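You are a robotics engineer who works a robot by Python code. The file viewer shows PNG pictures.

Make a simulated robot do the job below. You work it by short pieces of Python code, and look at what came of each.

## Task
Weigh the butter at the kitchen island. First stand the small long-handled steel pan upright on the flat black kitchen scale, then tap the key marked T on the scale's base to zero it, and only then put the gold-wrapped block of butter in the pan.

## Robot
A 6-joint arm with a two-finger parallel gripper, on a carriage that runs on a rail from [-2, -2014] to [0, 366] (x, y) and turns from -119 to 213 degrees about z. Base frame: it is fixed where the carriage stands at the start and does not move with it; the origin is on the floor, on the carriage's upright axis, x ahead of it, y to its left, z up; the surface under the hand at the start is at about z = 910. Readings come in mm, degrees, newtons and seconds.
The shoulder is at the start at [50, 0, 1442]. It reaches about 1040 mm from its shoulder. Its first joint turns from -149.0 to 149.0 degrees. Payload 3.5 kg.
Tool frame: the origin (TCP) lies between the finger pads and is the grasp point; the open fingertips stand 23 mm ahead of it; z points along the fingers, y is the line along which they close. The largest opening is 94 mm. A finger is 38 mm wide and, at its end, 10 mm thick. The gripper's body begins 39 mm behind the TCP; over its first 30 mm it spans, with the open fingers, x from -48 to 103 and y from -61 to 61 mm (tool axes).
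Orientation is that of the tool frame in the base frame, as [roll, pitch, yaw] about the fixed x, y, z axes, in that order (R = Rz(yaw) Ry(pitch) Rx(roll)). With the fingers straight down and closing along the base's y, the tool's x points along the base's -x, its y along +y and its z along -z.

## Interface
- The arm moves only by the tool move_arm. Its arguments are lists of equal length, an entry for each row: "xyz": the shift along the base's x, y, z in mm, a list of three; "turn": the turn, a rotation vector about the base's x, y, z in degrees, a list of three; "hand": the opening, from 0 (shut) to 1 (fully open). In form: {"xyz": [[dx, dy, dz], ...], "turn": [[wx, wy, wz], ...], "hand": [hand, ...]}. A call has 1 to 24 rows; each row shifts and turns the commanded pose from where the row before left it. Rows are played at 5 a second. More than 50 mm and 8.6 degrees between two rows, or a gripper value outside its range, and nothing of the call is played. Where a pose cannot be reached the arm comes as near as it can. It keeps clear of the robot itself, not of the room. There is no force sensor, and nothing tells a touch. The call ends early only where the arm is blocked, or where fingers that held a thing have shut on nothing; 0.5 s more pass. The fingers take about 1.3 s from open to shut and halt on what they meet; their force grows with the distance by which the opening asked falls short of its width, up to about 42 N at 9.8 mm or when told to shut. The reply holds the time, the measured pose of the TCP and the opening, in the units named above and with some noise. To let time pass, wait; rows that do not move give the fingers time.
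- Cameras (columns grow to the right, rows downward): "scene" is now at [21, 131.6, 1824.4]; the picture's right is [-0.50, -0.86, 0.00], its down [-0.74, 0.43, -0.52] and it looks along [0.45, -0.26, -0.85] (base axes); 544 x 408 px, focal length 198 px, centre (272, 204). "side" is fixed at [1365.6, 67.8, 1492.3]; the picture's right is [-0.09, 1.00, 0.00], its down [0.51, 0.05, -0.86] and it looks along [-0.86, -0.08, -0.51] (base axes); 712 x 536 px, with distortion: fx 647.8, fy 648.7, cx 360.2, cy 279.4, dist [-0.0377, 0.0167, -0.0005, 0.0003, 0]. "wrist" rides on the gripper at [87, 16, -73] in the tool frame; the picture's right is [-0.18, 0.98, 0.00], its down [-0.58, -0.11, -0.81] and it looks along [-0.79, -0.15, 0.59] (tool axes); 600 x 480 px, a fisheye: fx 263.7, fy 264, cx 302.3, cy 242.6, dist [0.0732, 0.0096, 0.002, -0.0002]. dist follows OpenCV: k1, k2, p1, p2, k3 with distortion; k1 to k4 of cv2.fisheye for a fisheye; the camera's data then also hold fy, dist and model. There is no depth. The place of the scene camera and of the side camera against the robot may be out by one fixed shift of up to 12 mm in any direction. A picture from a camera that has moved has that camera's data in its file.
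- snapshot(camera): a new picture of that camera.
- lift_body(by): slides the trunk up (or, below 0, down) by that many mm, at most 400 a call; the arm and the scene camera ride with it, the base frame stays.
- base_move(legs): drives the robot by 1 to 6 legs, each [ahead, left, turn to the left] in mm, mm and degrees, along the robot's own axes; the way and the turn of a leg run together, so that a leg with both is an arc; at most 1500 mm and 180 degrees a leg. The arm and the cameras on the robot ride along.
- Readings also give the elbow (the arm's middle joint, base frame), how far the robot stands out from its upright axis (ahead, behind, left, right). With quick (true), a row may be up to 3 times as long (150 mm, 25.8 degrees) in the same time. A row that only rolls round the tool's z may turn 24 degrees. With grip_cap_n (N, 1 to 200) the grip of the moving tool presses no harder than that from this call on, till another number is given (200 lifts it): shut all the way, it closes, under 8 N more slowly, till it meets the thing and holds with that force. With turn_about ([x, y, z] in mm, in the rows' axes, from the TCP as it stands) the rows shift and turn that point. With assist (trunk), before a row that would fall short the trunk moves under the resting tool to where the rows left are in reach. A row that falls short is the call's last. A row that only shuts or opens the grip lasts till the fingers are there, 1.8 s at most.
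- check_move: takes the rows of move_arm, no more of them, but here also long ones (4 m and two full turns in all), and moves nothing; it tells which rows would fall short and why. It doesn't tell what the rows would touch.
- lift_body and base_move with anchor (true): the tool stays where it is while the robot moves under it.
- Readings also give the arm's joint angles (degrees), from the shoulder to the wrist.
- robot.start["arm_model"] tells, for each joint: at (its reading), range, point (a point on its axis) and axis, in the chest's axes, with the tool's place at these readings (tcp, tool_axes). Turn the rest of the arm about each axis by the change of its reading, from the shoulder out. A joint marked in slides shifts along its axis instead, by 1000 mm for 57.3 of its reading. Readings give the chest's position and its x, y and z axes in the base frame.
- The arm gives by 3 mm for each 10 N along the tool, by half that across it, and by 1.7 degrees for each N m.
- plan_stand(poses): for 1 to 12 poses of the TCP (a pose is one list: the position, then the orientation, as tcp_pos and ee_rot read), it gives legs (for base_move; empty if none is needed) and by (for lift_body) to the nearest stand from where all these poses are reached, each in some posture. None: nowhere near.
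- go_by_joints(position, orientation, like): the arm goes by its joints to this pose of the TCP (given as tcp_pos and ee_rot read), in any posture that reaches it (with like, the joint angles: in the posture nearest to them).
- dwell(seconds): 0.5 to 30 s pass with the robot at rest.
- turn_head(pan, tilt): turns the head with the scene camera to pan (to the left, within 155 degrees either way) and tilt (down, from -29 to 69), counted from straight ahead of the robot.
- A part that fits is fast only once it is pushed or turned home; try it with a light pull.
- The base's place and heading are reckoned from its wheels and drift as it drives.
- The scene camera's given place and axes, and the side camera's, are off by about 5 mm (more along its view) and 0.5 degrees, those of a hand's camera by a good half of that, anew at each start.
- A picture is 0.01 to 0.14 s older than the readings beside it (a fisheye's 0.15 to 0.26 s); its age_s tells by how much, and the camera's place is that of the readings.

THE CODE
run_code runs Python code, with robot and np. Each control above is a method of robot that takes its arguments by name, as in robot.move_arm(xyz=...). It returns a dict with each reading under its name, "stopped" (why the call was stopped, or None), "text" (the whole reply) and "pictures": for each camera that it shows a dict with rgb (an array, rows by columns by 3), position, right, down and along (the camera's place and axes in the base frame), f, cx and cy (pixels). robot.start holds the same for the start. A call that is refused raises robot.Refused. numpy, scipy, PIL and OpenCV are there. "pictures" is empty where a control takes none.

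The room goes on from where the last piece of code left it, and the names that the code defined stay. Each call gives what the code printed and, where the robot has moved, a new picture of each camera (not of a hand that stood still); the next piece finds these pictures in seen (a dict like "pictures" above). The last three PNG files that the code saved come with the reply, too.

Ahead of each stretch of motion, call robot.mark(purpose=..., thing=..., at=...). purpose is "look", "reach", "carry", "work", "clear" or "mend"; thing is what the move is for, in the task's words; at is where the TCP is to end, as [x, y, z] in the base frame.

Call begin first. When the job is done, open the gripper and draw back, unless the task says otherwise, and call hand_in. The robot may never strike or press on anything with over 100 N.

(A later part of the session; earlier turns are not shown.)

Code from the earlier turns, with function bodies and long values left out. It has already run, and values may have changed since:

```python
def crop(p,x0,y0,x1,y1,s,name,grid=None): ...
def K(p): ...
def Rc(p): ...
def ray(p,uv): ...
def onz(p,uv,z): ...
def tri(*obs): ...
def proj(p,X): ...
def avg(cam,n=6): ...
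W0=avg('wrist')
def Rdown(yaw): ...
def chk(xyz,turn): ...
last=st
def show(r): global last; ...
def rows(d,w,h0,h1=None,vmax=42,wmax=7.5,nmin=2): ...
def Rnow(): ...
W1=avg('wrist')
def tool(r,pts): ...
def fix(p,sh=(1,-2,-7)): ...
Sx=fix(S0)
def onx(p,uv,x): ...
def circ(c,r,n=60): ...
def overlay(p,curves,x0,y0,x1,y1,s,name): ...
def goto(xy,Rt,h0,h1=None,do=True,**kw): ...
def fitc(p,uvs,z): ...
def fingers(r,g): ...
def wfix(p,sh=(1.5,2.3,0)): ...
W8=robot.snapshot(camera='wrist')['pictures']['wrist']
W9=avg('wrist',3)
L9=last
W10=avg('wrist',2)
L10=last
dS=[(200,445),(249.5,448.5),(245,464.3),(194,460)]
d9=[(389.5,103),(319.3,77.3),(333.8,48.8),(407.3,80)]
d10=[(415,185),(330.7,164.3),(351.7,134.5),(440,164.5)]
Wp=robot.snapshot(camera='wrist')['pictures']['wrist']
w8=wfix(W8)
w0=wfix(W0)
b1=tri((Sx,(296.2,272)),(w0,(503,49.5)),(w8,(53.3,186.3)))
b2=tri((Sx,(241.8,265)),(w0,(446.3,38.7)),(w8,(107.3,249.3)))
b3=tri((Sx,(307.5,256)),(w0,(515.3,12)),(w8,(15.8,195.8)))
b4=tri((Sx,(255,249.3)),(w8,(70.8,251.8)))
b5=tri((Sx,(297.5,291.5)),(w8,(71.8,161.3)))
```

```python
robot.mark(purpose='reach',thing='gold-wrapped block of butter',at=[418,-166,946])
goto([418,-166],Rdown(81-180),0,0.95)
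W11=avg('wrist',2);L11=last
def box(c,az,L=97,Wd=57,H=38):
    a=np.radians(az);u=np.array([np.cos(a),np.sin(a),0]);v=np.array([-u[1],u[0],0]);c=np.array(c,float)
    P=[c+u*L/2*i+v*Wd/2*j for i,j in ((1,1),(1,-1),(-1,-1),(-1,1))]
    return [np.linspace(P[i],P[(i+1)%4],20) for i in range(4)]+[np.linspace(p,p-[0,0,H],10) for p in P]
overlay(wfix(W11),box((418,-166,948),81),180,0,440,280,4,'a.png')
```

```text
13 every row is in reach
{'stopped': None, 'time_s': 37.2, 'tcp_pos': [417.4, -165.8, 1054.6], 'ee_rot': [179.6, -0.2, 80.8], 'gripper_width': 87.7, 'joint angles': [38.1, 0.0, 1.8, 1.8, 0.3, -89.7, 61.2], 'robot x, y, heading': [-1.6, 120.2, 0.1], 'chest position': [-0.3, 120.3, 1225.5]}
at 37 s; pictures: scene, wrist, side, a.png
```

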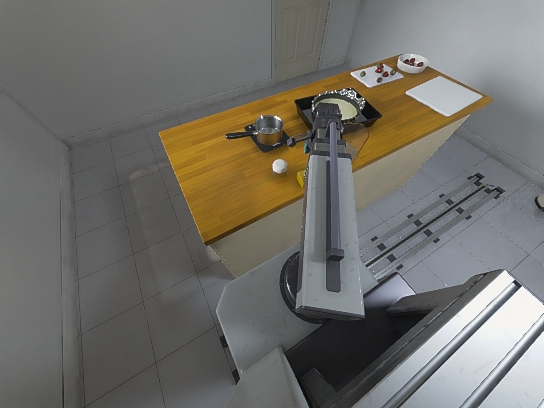

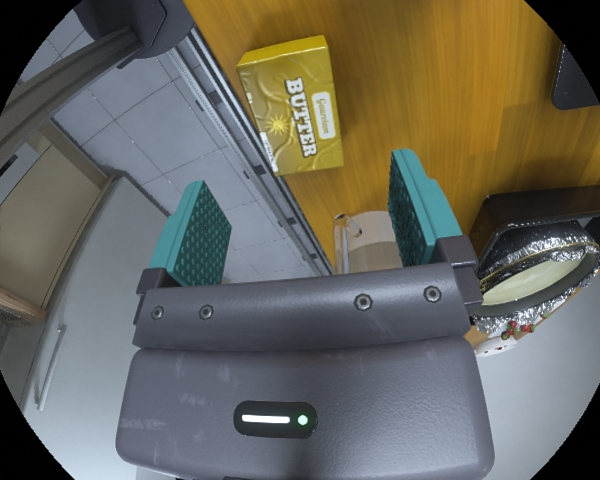

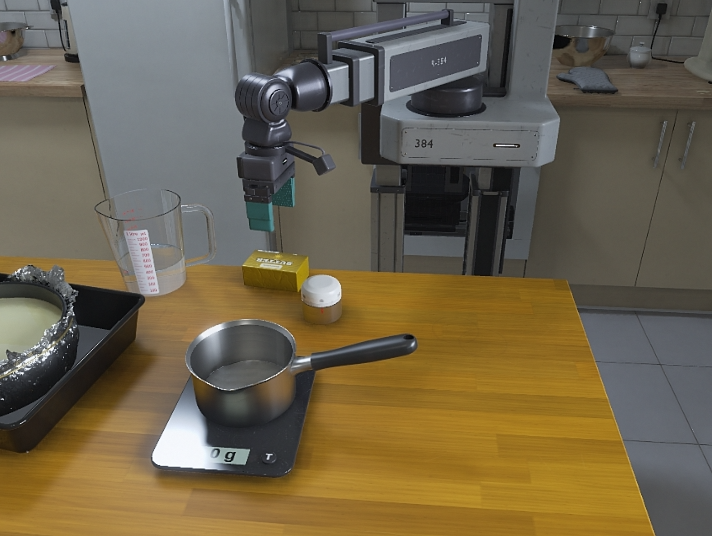

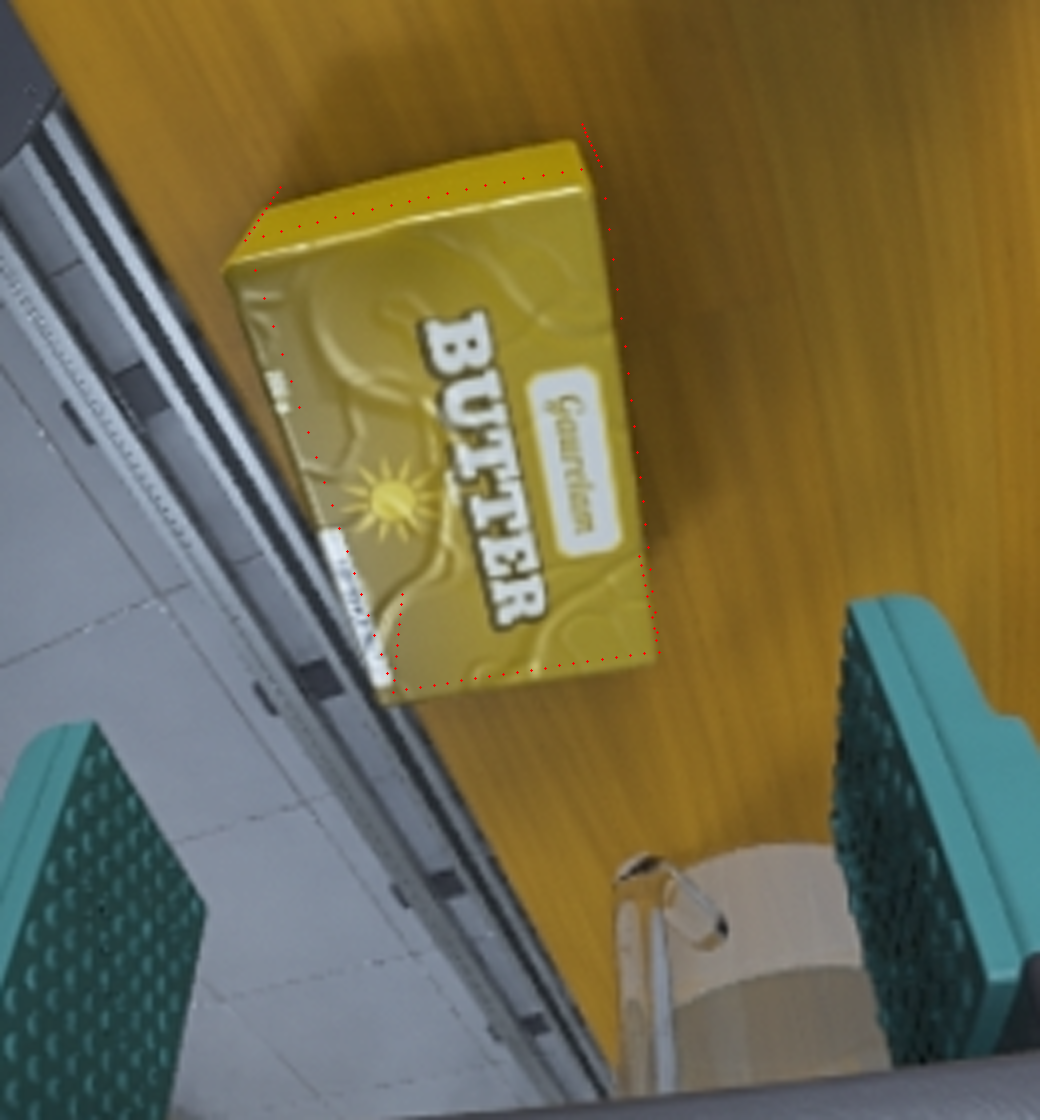

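```python
Q=np.array([onz(wfix(W11),v,948) for v in [(235.3,67),(327.5,46),(343.7,165),(275.7,176.7)]]);print(Q.mean(0),np.linalg.norm(Q-np.roll(Q,1,0),axis=1))
show(robot.lift_body(by=946.5-last['tcp_pos'][2]))
assert last['stopped'] is None
show(robot.move_arm(xyz=[[0,0,0]],turn=[[0,0,0]],hand=[0],grip_cap_n=15))
Lb=last;Wb=robot.snapshot(camera='wrist')['pictures']['wrist']
assert 48<last['gripper_width']<64
robot.mark(purpose='carry',thing='gold-wrapped block of butter',at=[735,-139,968])
show(robot.lift_body(by=112))
crop(Wb,150,50,450,300,3,'a.png',10)
```

```text
[ 414.9 -168.8  948. ] [97.4 60.2 96.7 59.3]
{'stopped': None, 'time_s': 39.0, 'tcp_pos': [417.9, -166.9, 945.5], 'ee_rot': [179.6, 0.1, 80.6], 'gripper_width': 87.7, 'joint angles': [38.0, 0.0, 1.9, 1.9, 0.2, -89.7, 61.3], 'robot x, y, heading': [-1.6, 120.2, 0.1], 'chest position': [0.3, 120.2, 1119.4]}
{'stopped': None, 'time_s': 41.3, 'tcp_pos': [417.9, -166.9, 945.5], 'ee_rot': [179.6, 0.1, 80.7], 'gripper_width': 61.8, 'joint angles': [38.0, 0.0, 1.9, 1.9, 0.2, -89.8, 61.3], 'robot x, y, heading': [-1.6, 120.2, 0.1], 'chest position': [0.3, 120.3, 1119.4]}
{'stopped': None, 'time_s': 43.0, 'tcp_pos': [417.5, -166.2, 1059.6], 'ee_rot': [179.6, 0.1, 80.6], 'gripper_width': 62.0, 'joint angles': [38.0, 0.0, 1.9, 1.9, 0.2, -89.7, 61.3], 'robot x, y, heading': [-1.6, 120.2, 0.1], 'chest position': [-0.6, 121.5, 1232.8]}
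at 43 s; pictures: scene, wrist, side, a.png
```

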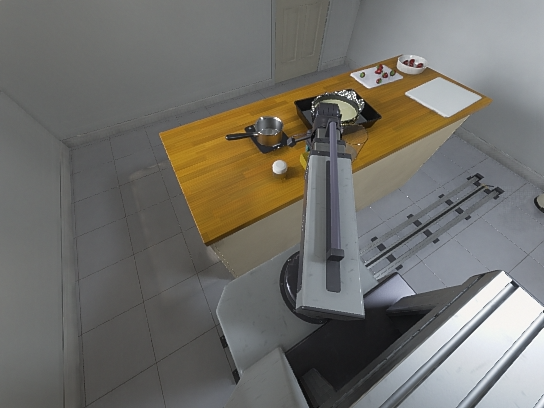

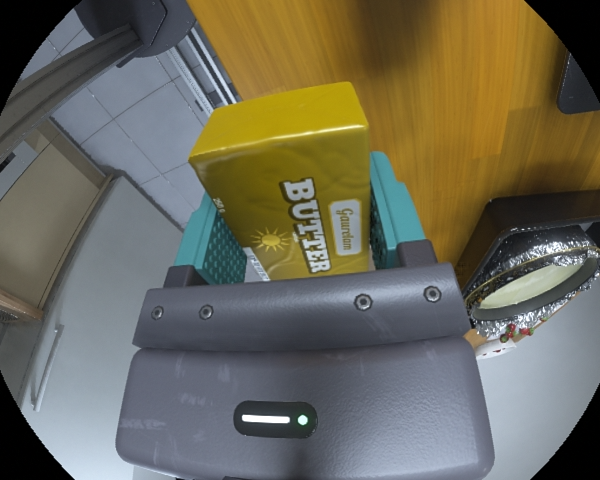

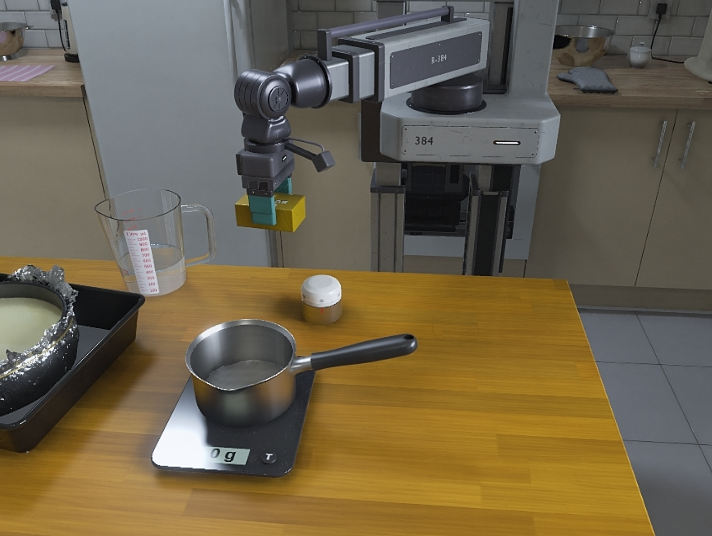

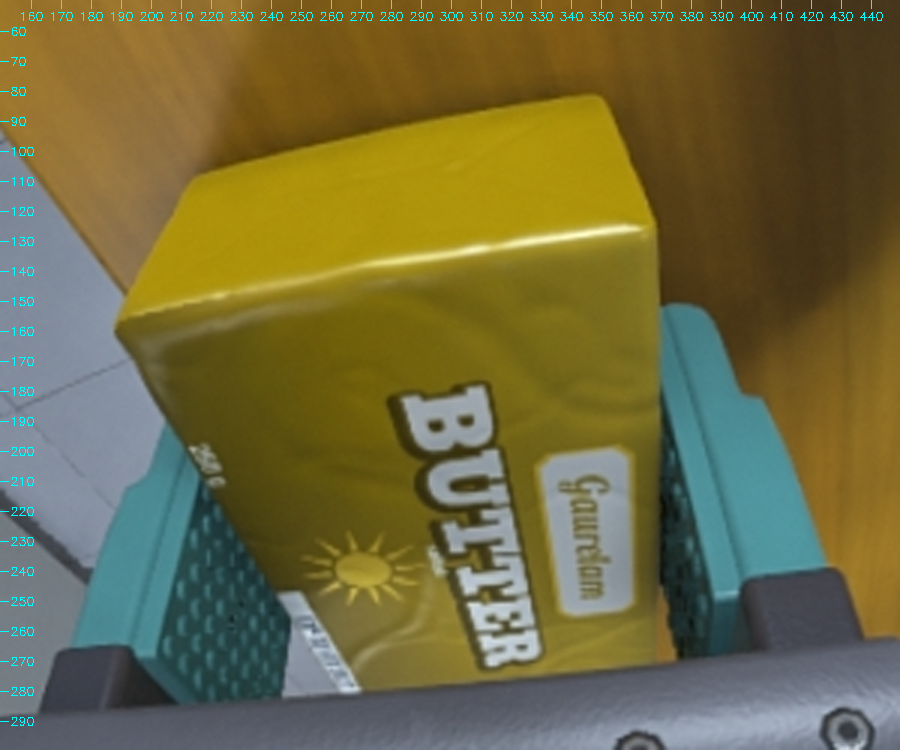

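```python
S12=avg('side',4);W12=avg('wrist',2);L12=last
def tbox(r,ox=0,top=-2,L=98,Wd=61,H=38):
    P=[np.array([ox+L/2*i,Wd/2*j,top]) for i,j in ((1,1),(1,-1),(-1,-1),(-1,1))]
    E=[np.linspace(P[i],P[(i+1)%4],16) for i in range(4)]
    return [tool(r,e) for e in E+[e+[0,0,H] for e in E]]
overlay(fix(S12),tbox(L12,-2)+fingers(L12,62),220,165,320,245,11,'a.png')
pc=np.array([735,-141.])
overlay(fix(S12),[circ((*pc,999),69),circ((*pc,933),64)],170,305,330,440,7,'b.png')
overlay(wfix(W12),tbox(L12,-2),150,50,450,300,4,'c.png')
```

```text
at 43 s; pictures: a.png, b.png, c.png
```

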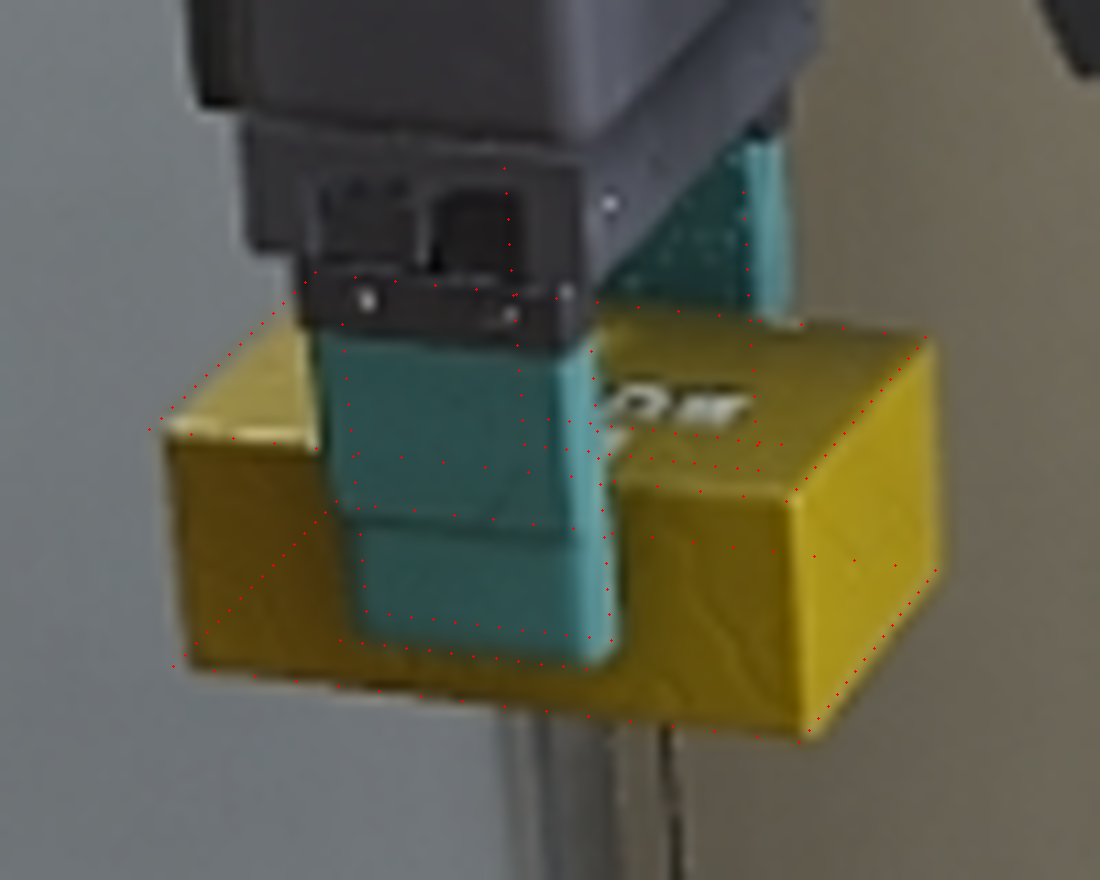

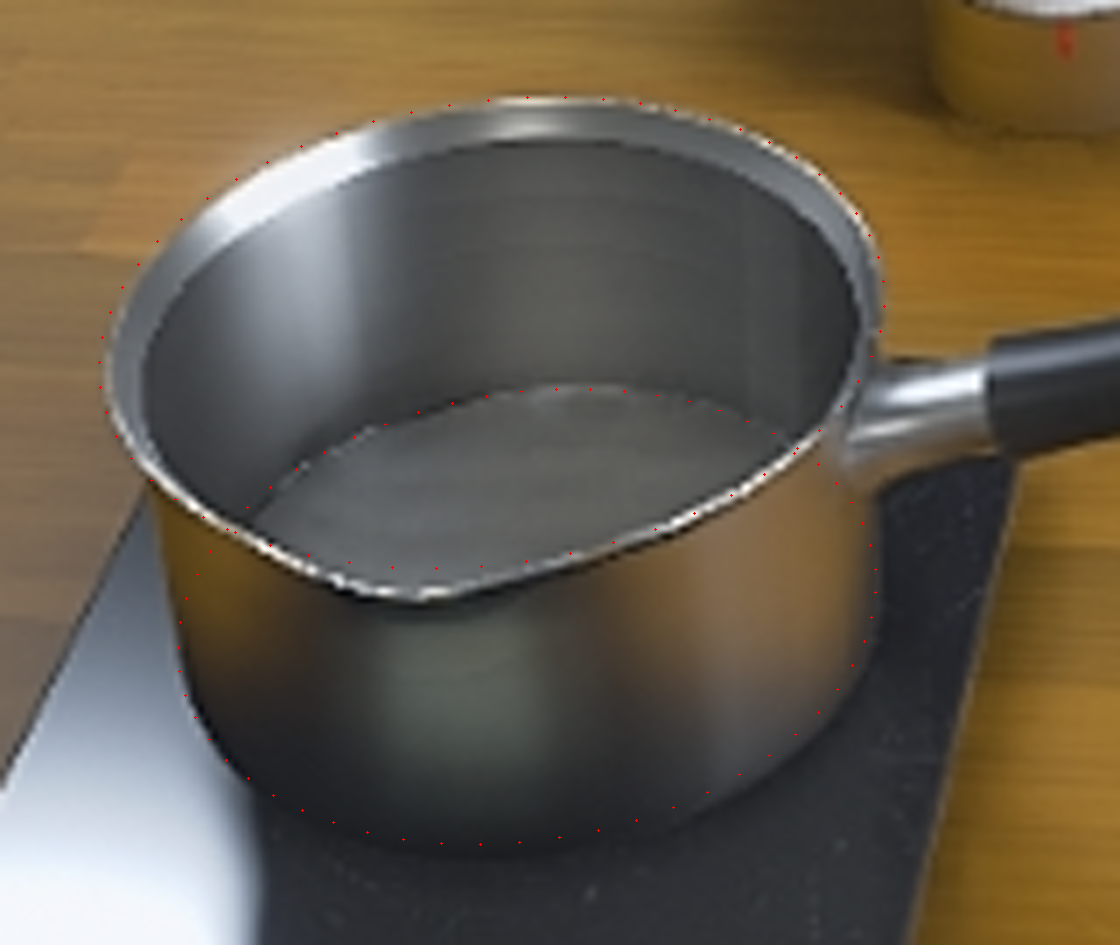

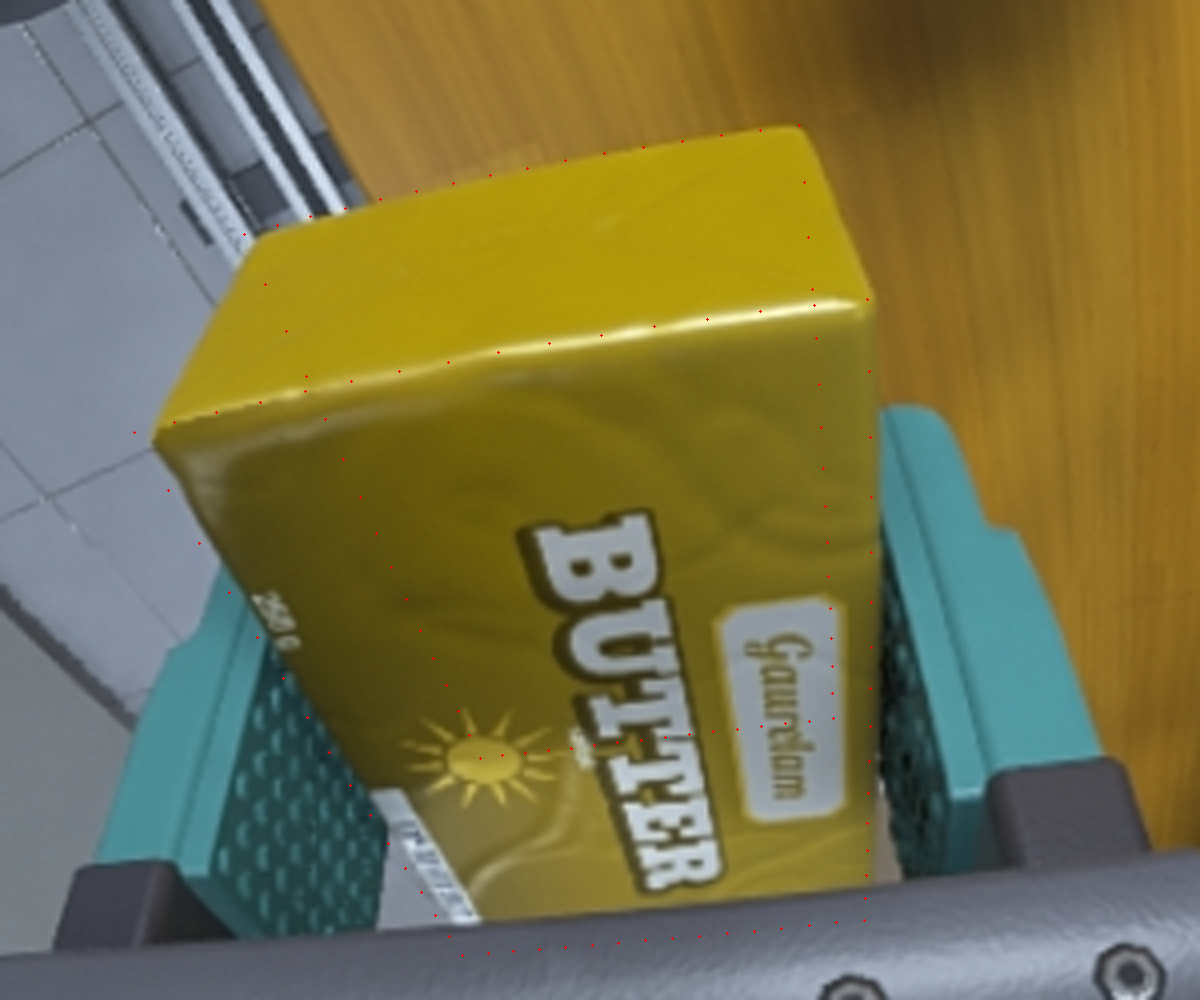

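```python
robot.mark(purpose='carry',thing='gold-wrapped block of butter',at=[735,-141,968])
goto([735,-140.7],None,0,vmax=38)
S13=avg('side',2);W13=avg('wrist',2);L13=last
pp=[circ((*pc,999),69),circ((*pc,933),64)]
overlay(fix(S13),tbox(L13,-1)+pp,170,240,330,440,6,'a.png')
overlay(wfix(W13),pp+tbox(L13,-1),130,0,450,300,4,'b.png')
```

```text
12 every row is in reach
{'stopped': None, 'time_s': 45.8, 'tcp_pos': [734.0, -140.4, 1058.3], 'ee_rot': [179.7, 0.1, 80.6], 'gripper_width': 62.0, 'joint angles': [20.9, 0.0, 9.5, 9.5, 0.0, -89.8, 78.5], 'robot x, y, heading': [-1.6, 120.2, 0.1], 'chest position': [0.4, 119.3, 1231.4]}
at 46 s; pictures: scene, wrist, side, a.png, b.png
```

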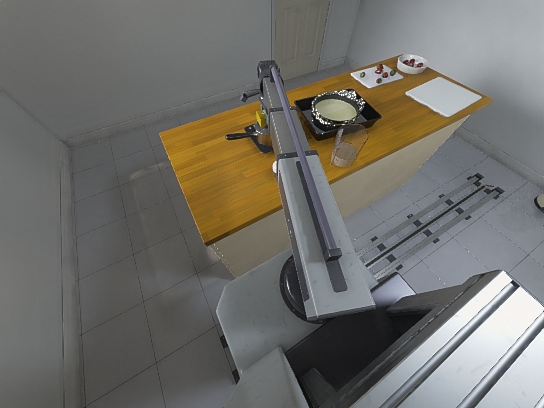

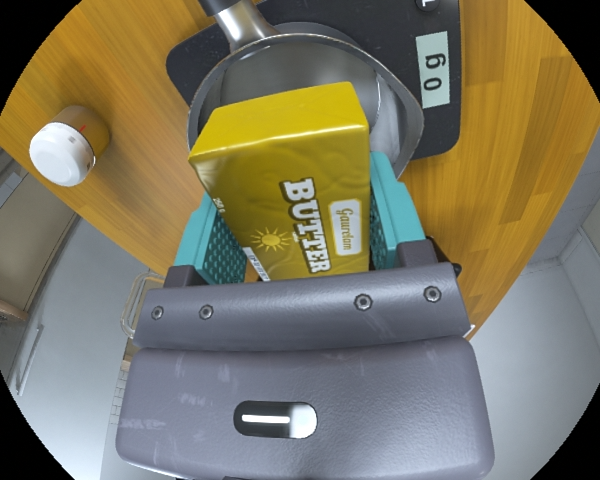

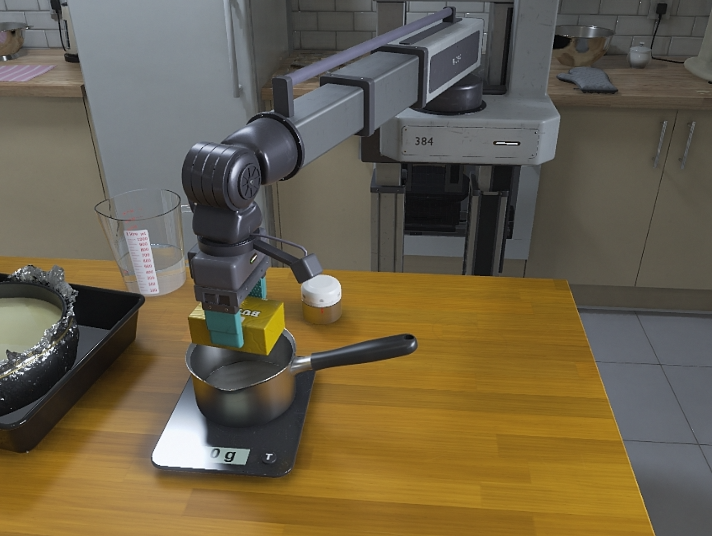

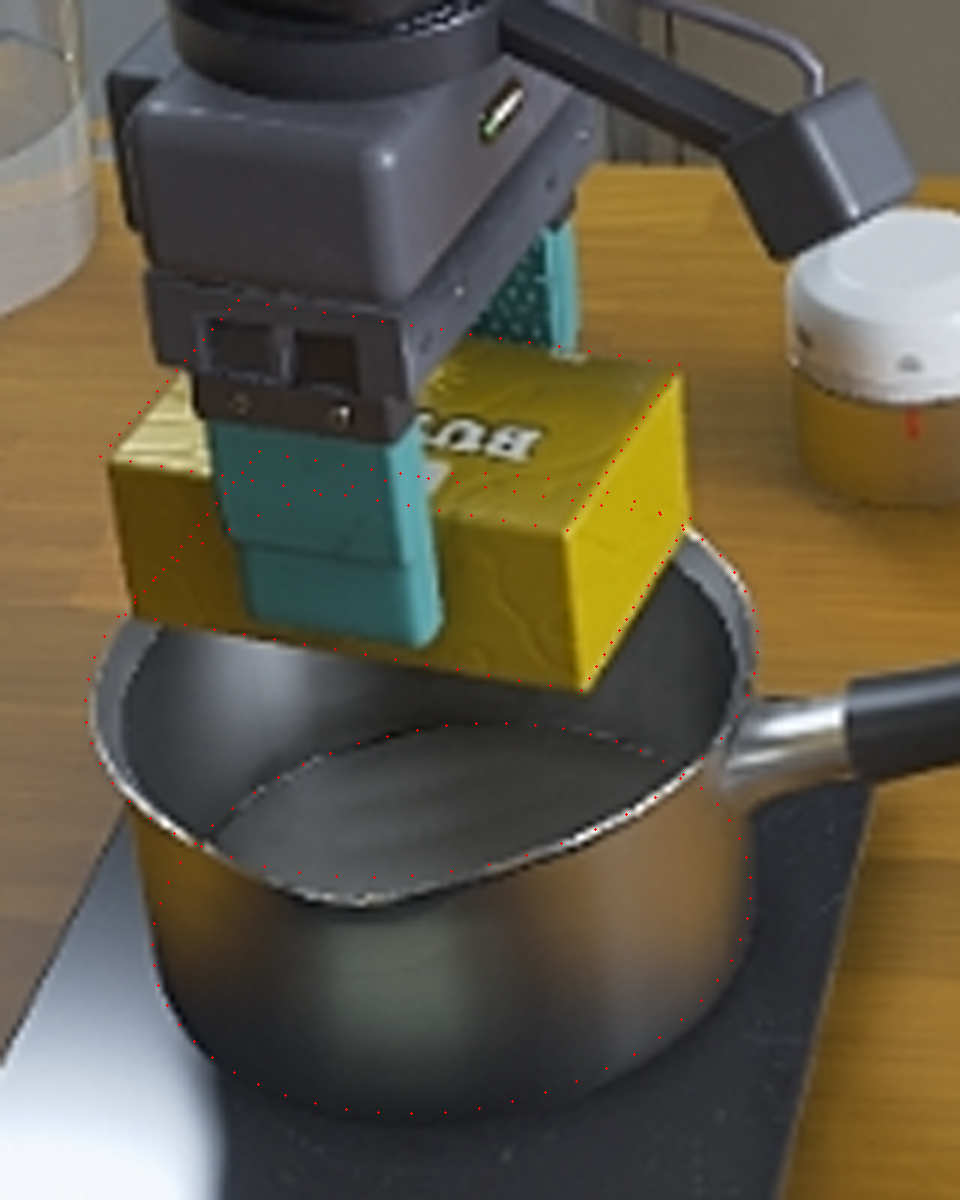

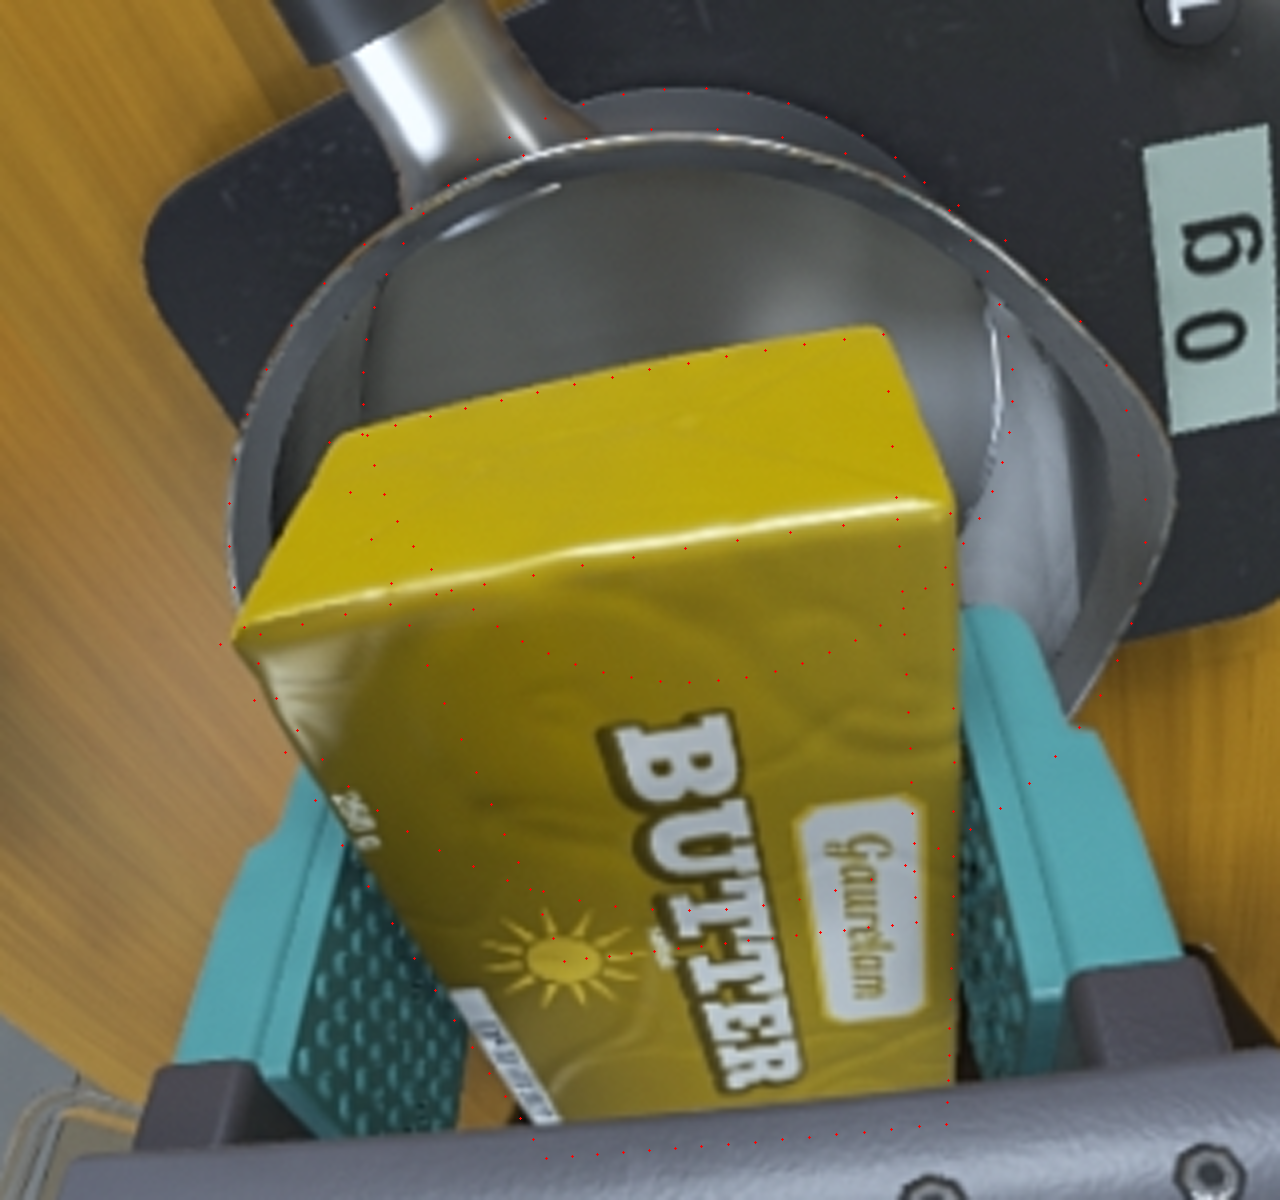

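```python
show(robot.lift_body(by=-90.5))
S14=robot.snapshot(camera='side')['pictures']['side']
crop(S14,130,250,460,490,4,'a.png')
```

```text
{'stopped': None, 'time_s': 47.6, 'tcp_pos': [735.2, -139.9, 968.3], 'ee_rot': [179.7, 0.1, 80.6], 'gripper_width': 62.0, 'joint angles': [20.9, 0.0, 9.5, 9.5, 0.0, -89.8, 78.5], 'robot x, y, heading': [-1.6, 120.2, 0.1], 'chest position': [0.1, 120.5, 1141.1]}
at 48 s; pictures: scene, wrist, side, a.png
```

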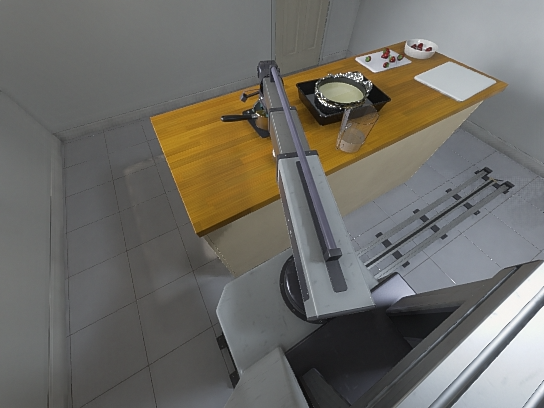

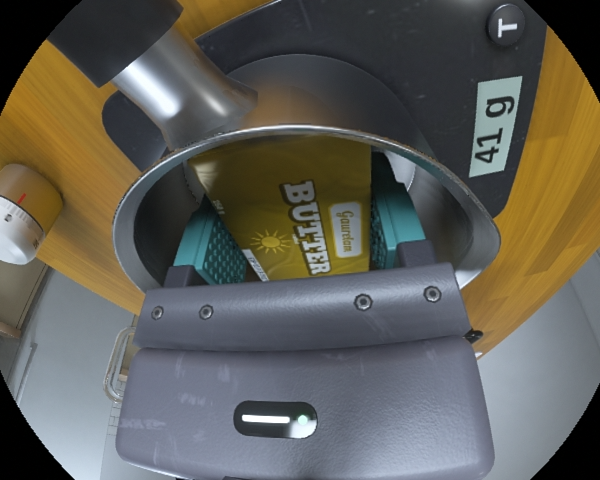

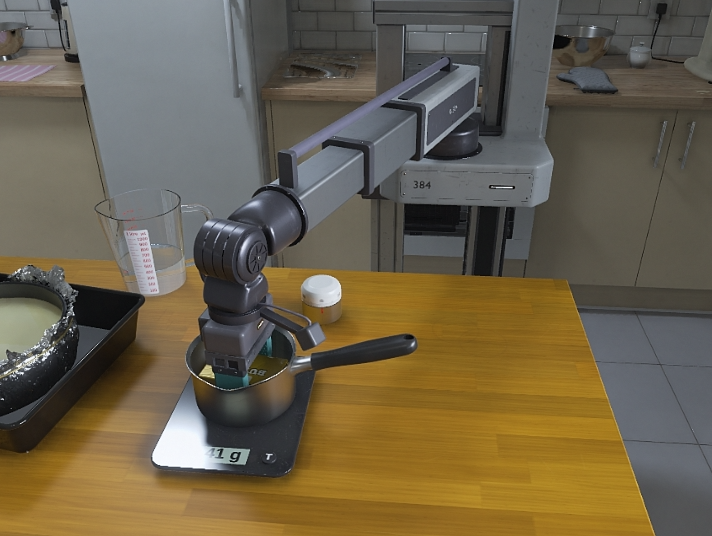

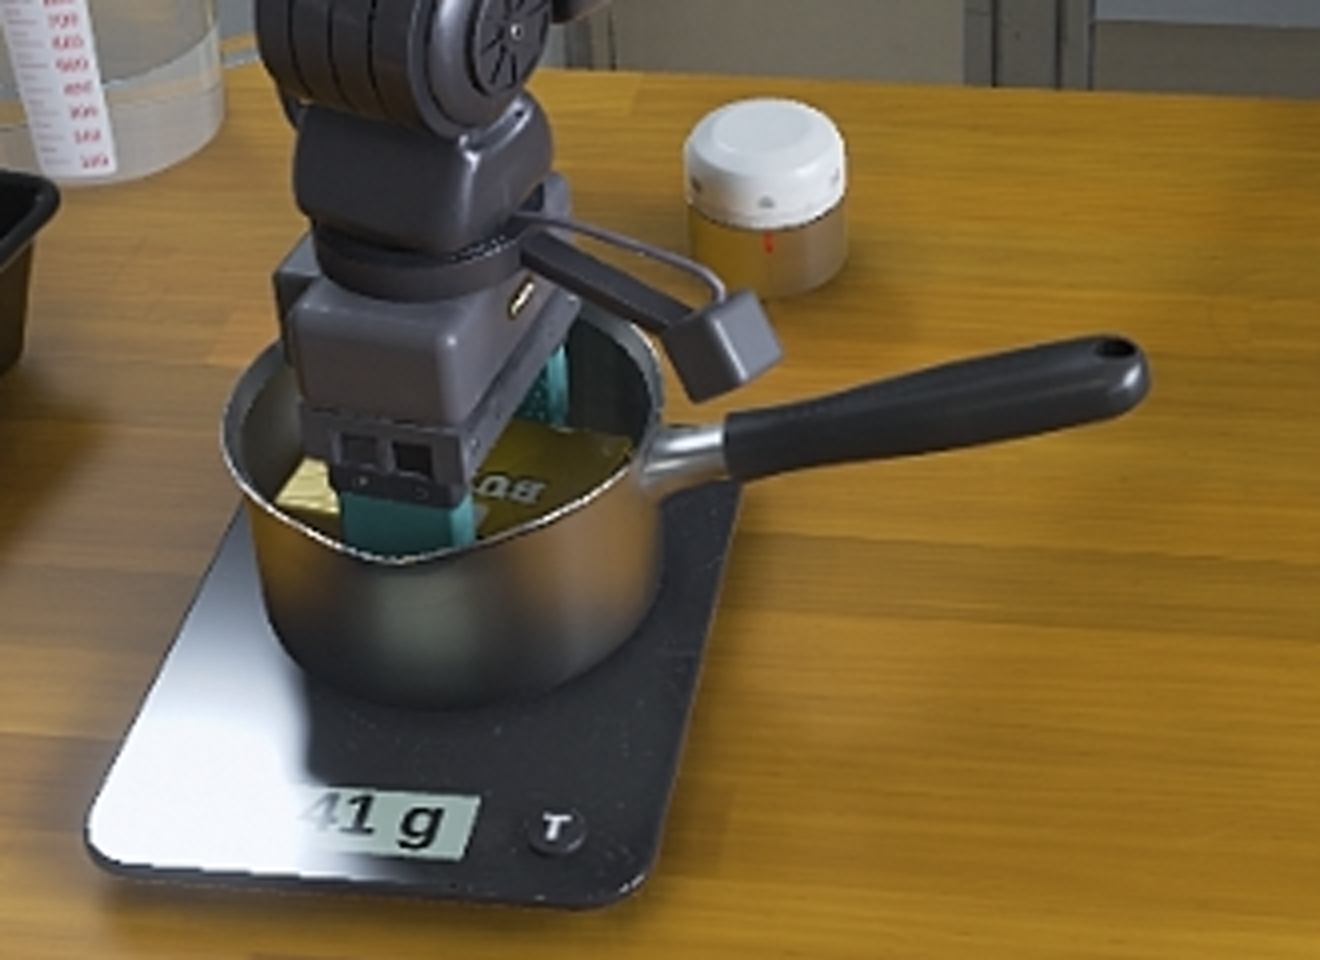

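```python
robot.mark(purpose='clear',thing='gold-wrapped block of butter',at=[735,-140,1168])
show(robot.move_arm(xyz=[[0,0,0]],turn=[[0,0,0]],hand=[0.82]))
show(robot.lift_body(by=200))
S15=robot.snapshot(camera='side')['pictures']['side'];W15=robot.snapshot(camera='wrist')['pictures']['wrist']
crop(S15,130,250,460,490,4,'a.png');crop(W15,170,0,430,200,4,'b.png')
```

```text
{'stopped': None, 'time_s': 48.4, 'tcp_pos': [735.1, -139.9, 966.5], 'ee_rot': [179.7, 0.1, 80.6], 'gripper_width': 76.9, 'joint angles': [20.9, 0.0, 9.5, 9.5, 0.0, -89.9, 78.5], 'robot x, y, heading': [-1.6, 120.3, 0.1], 'chest position': [-1.1, 120.5, 1139.8]}
{'stopped': None, 'time_s': 51.0, 'tcp_pos': [733.9, -139.4, 1167.8], 'ee_rot': [179.7, 0.1, 80.6], 'gripper_width': 76.9, 'joint angles': [20.9, 0.0, 9.5, 9.5, 0.0, -89.8, 78.5], 'robot x, y, heading': [-1.6, 120.2, 0.1], 'chest position': [0.5, 119.3, 1340.4]}
at 51 s; pictures: scene, wrist, side, a.png, b.png
```

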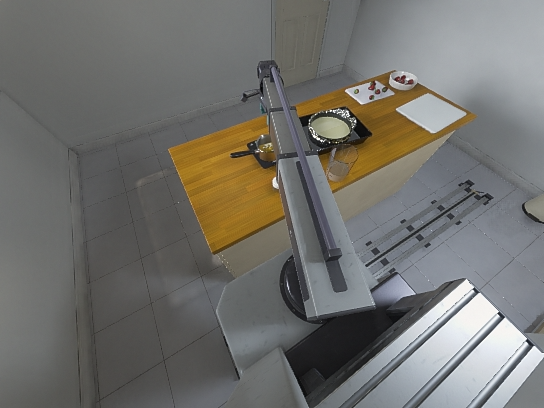

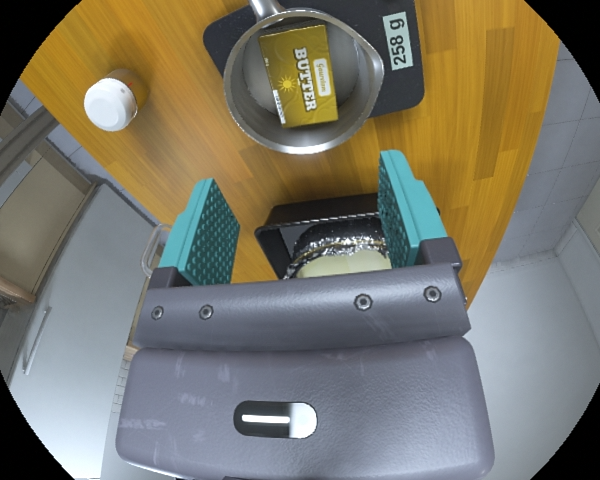

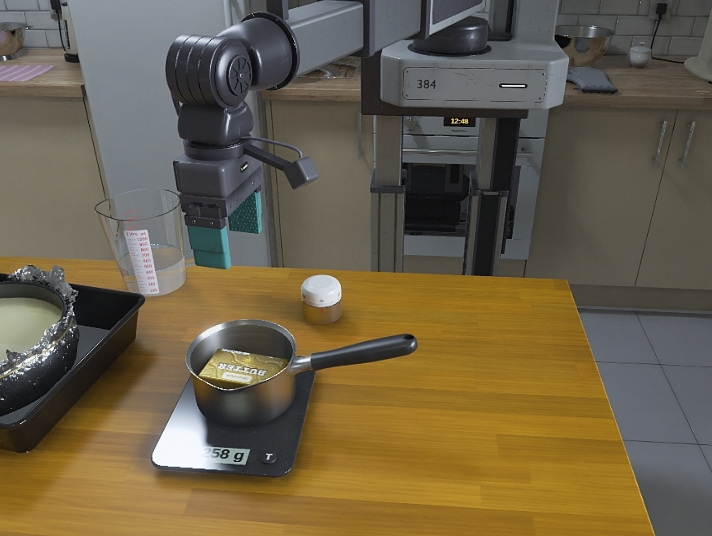

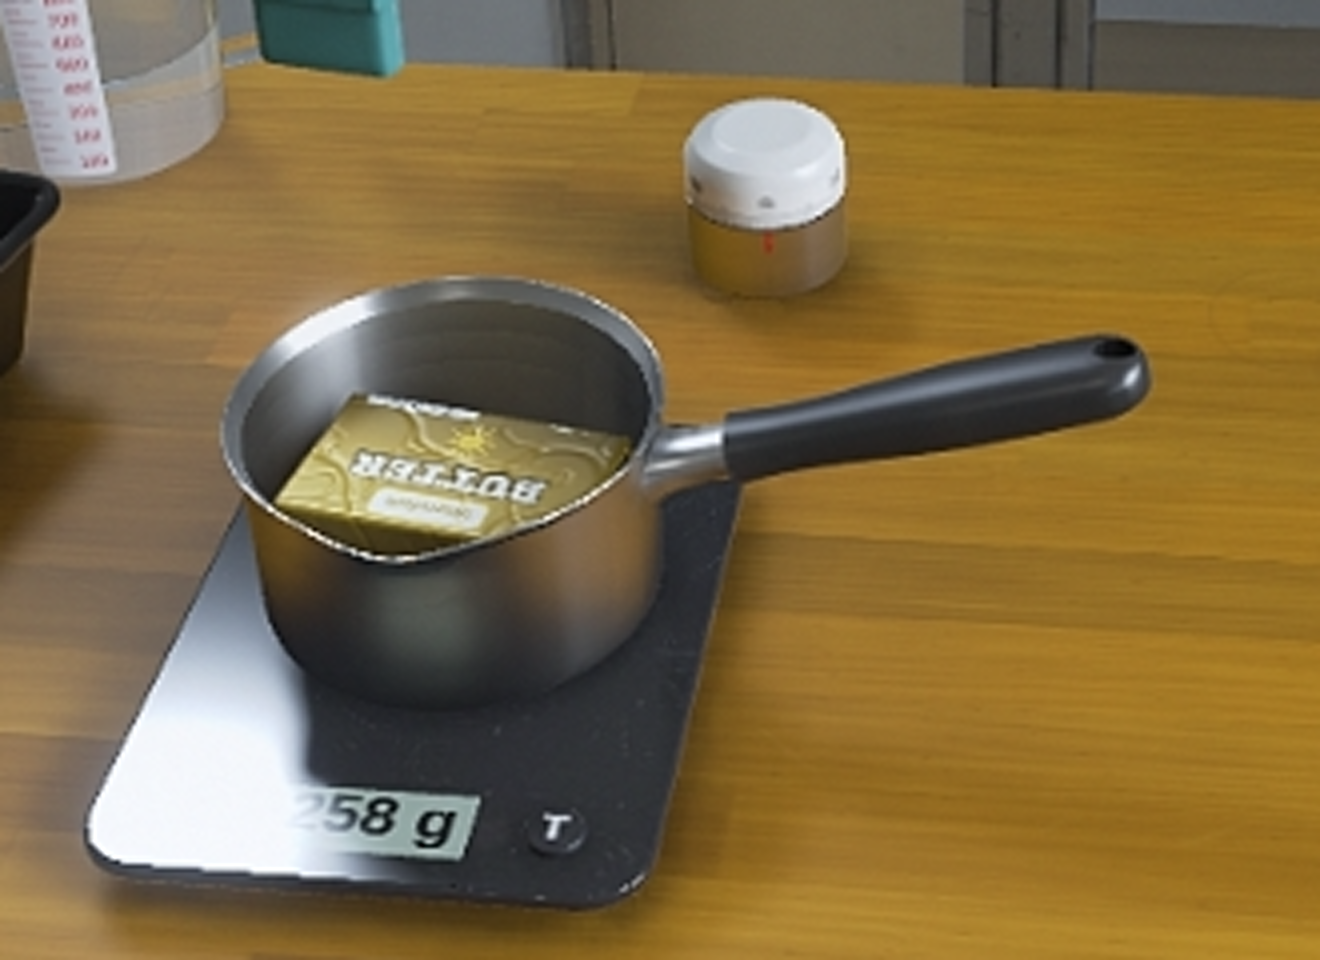

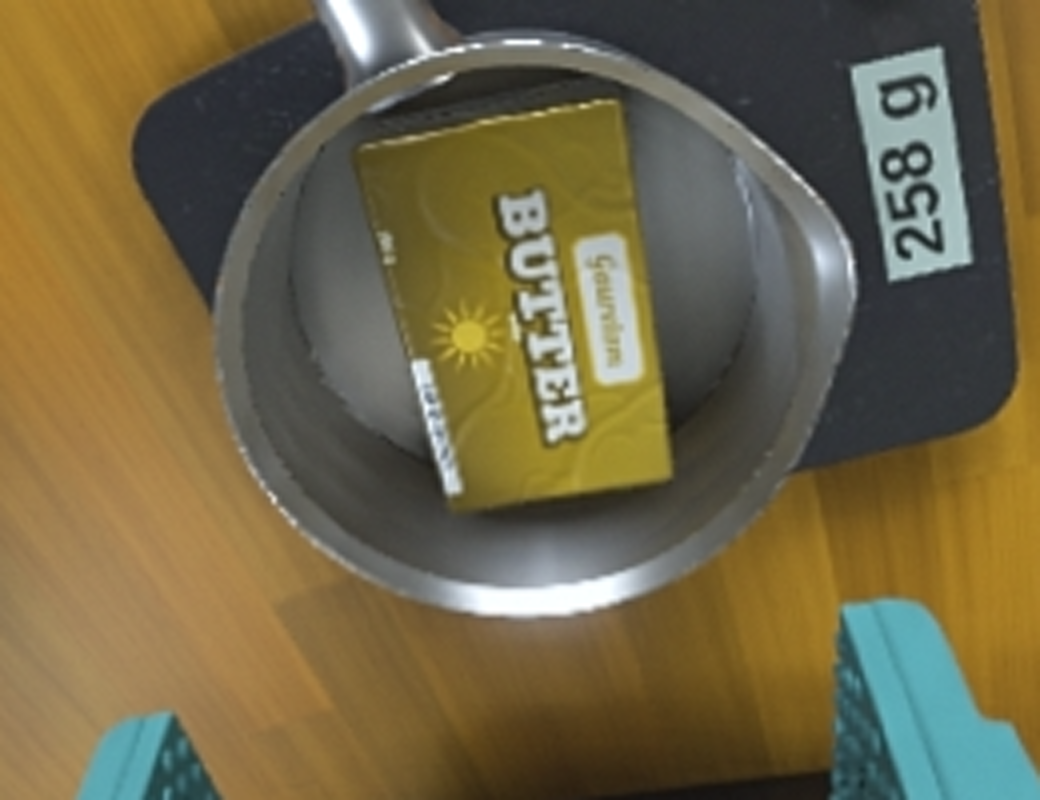

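Request:
hand_in()

```text
Handed in.
```

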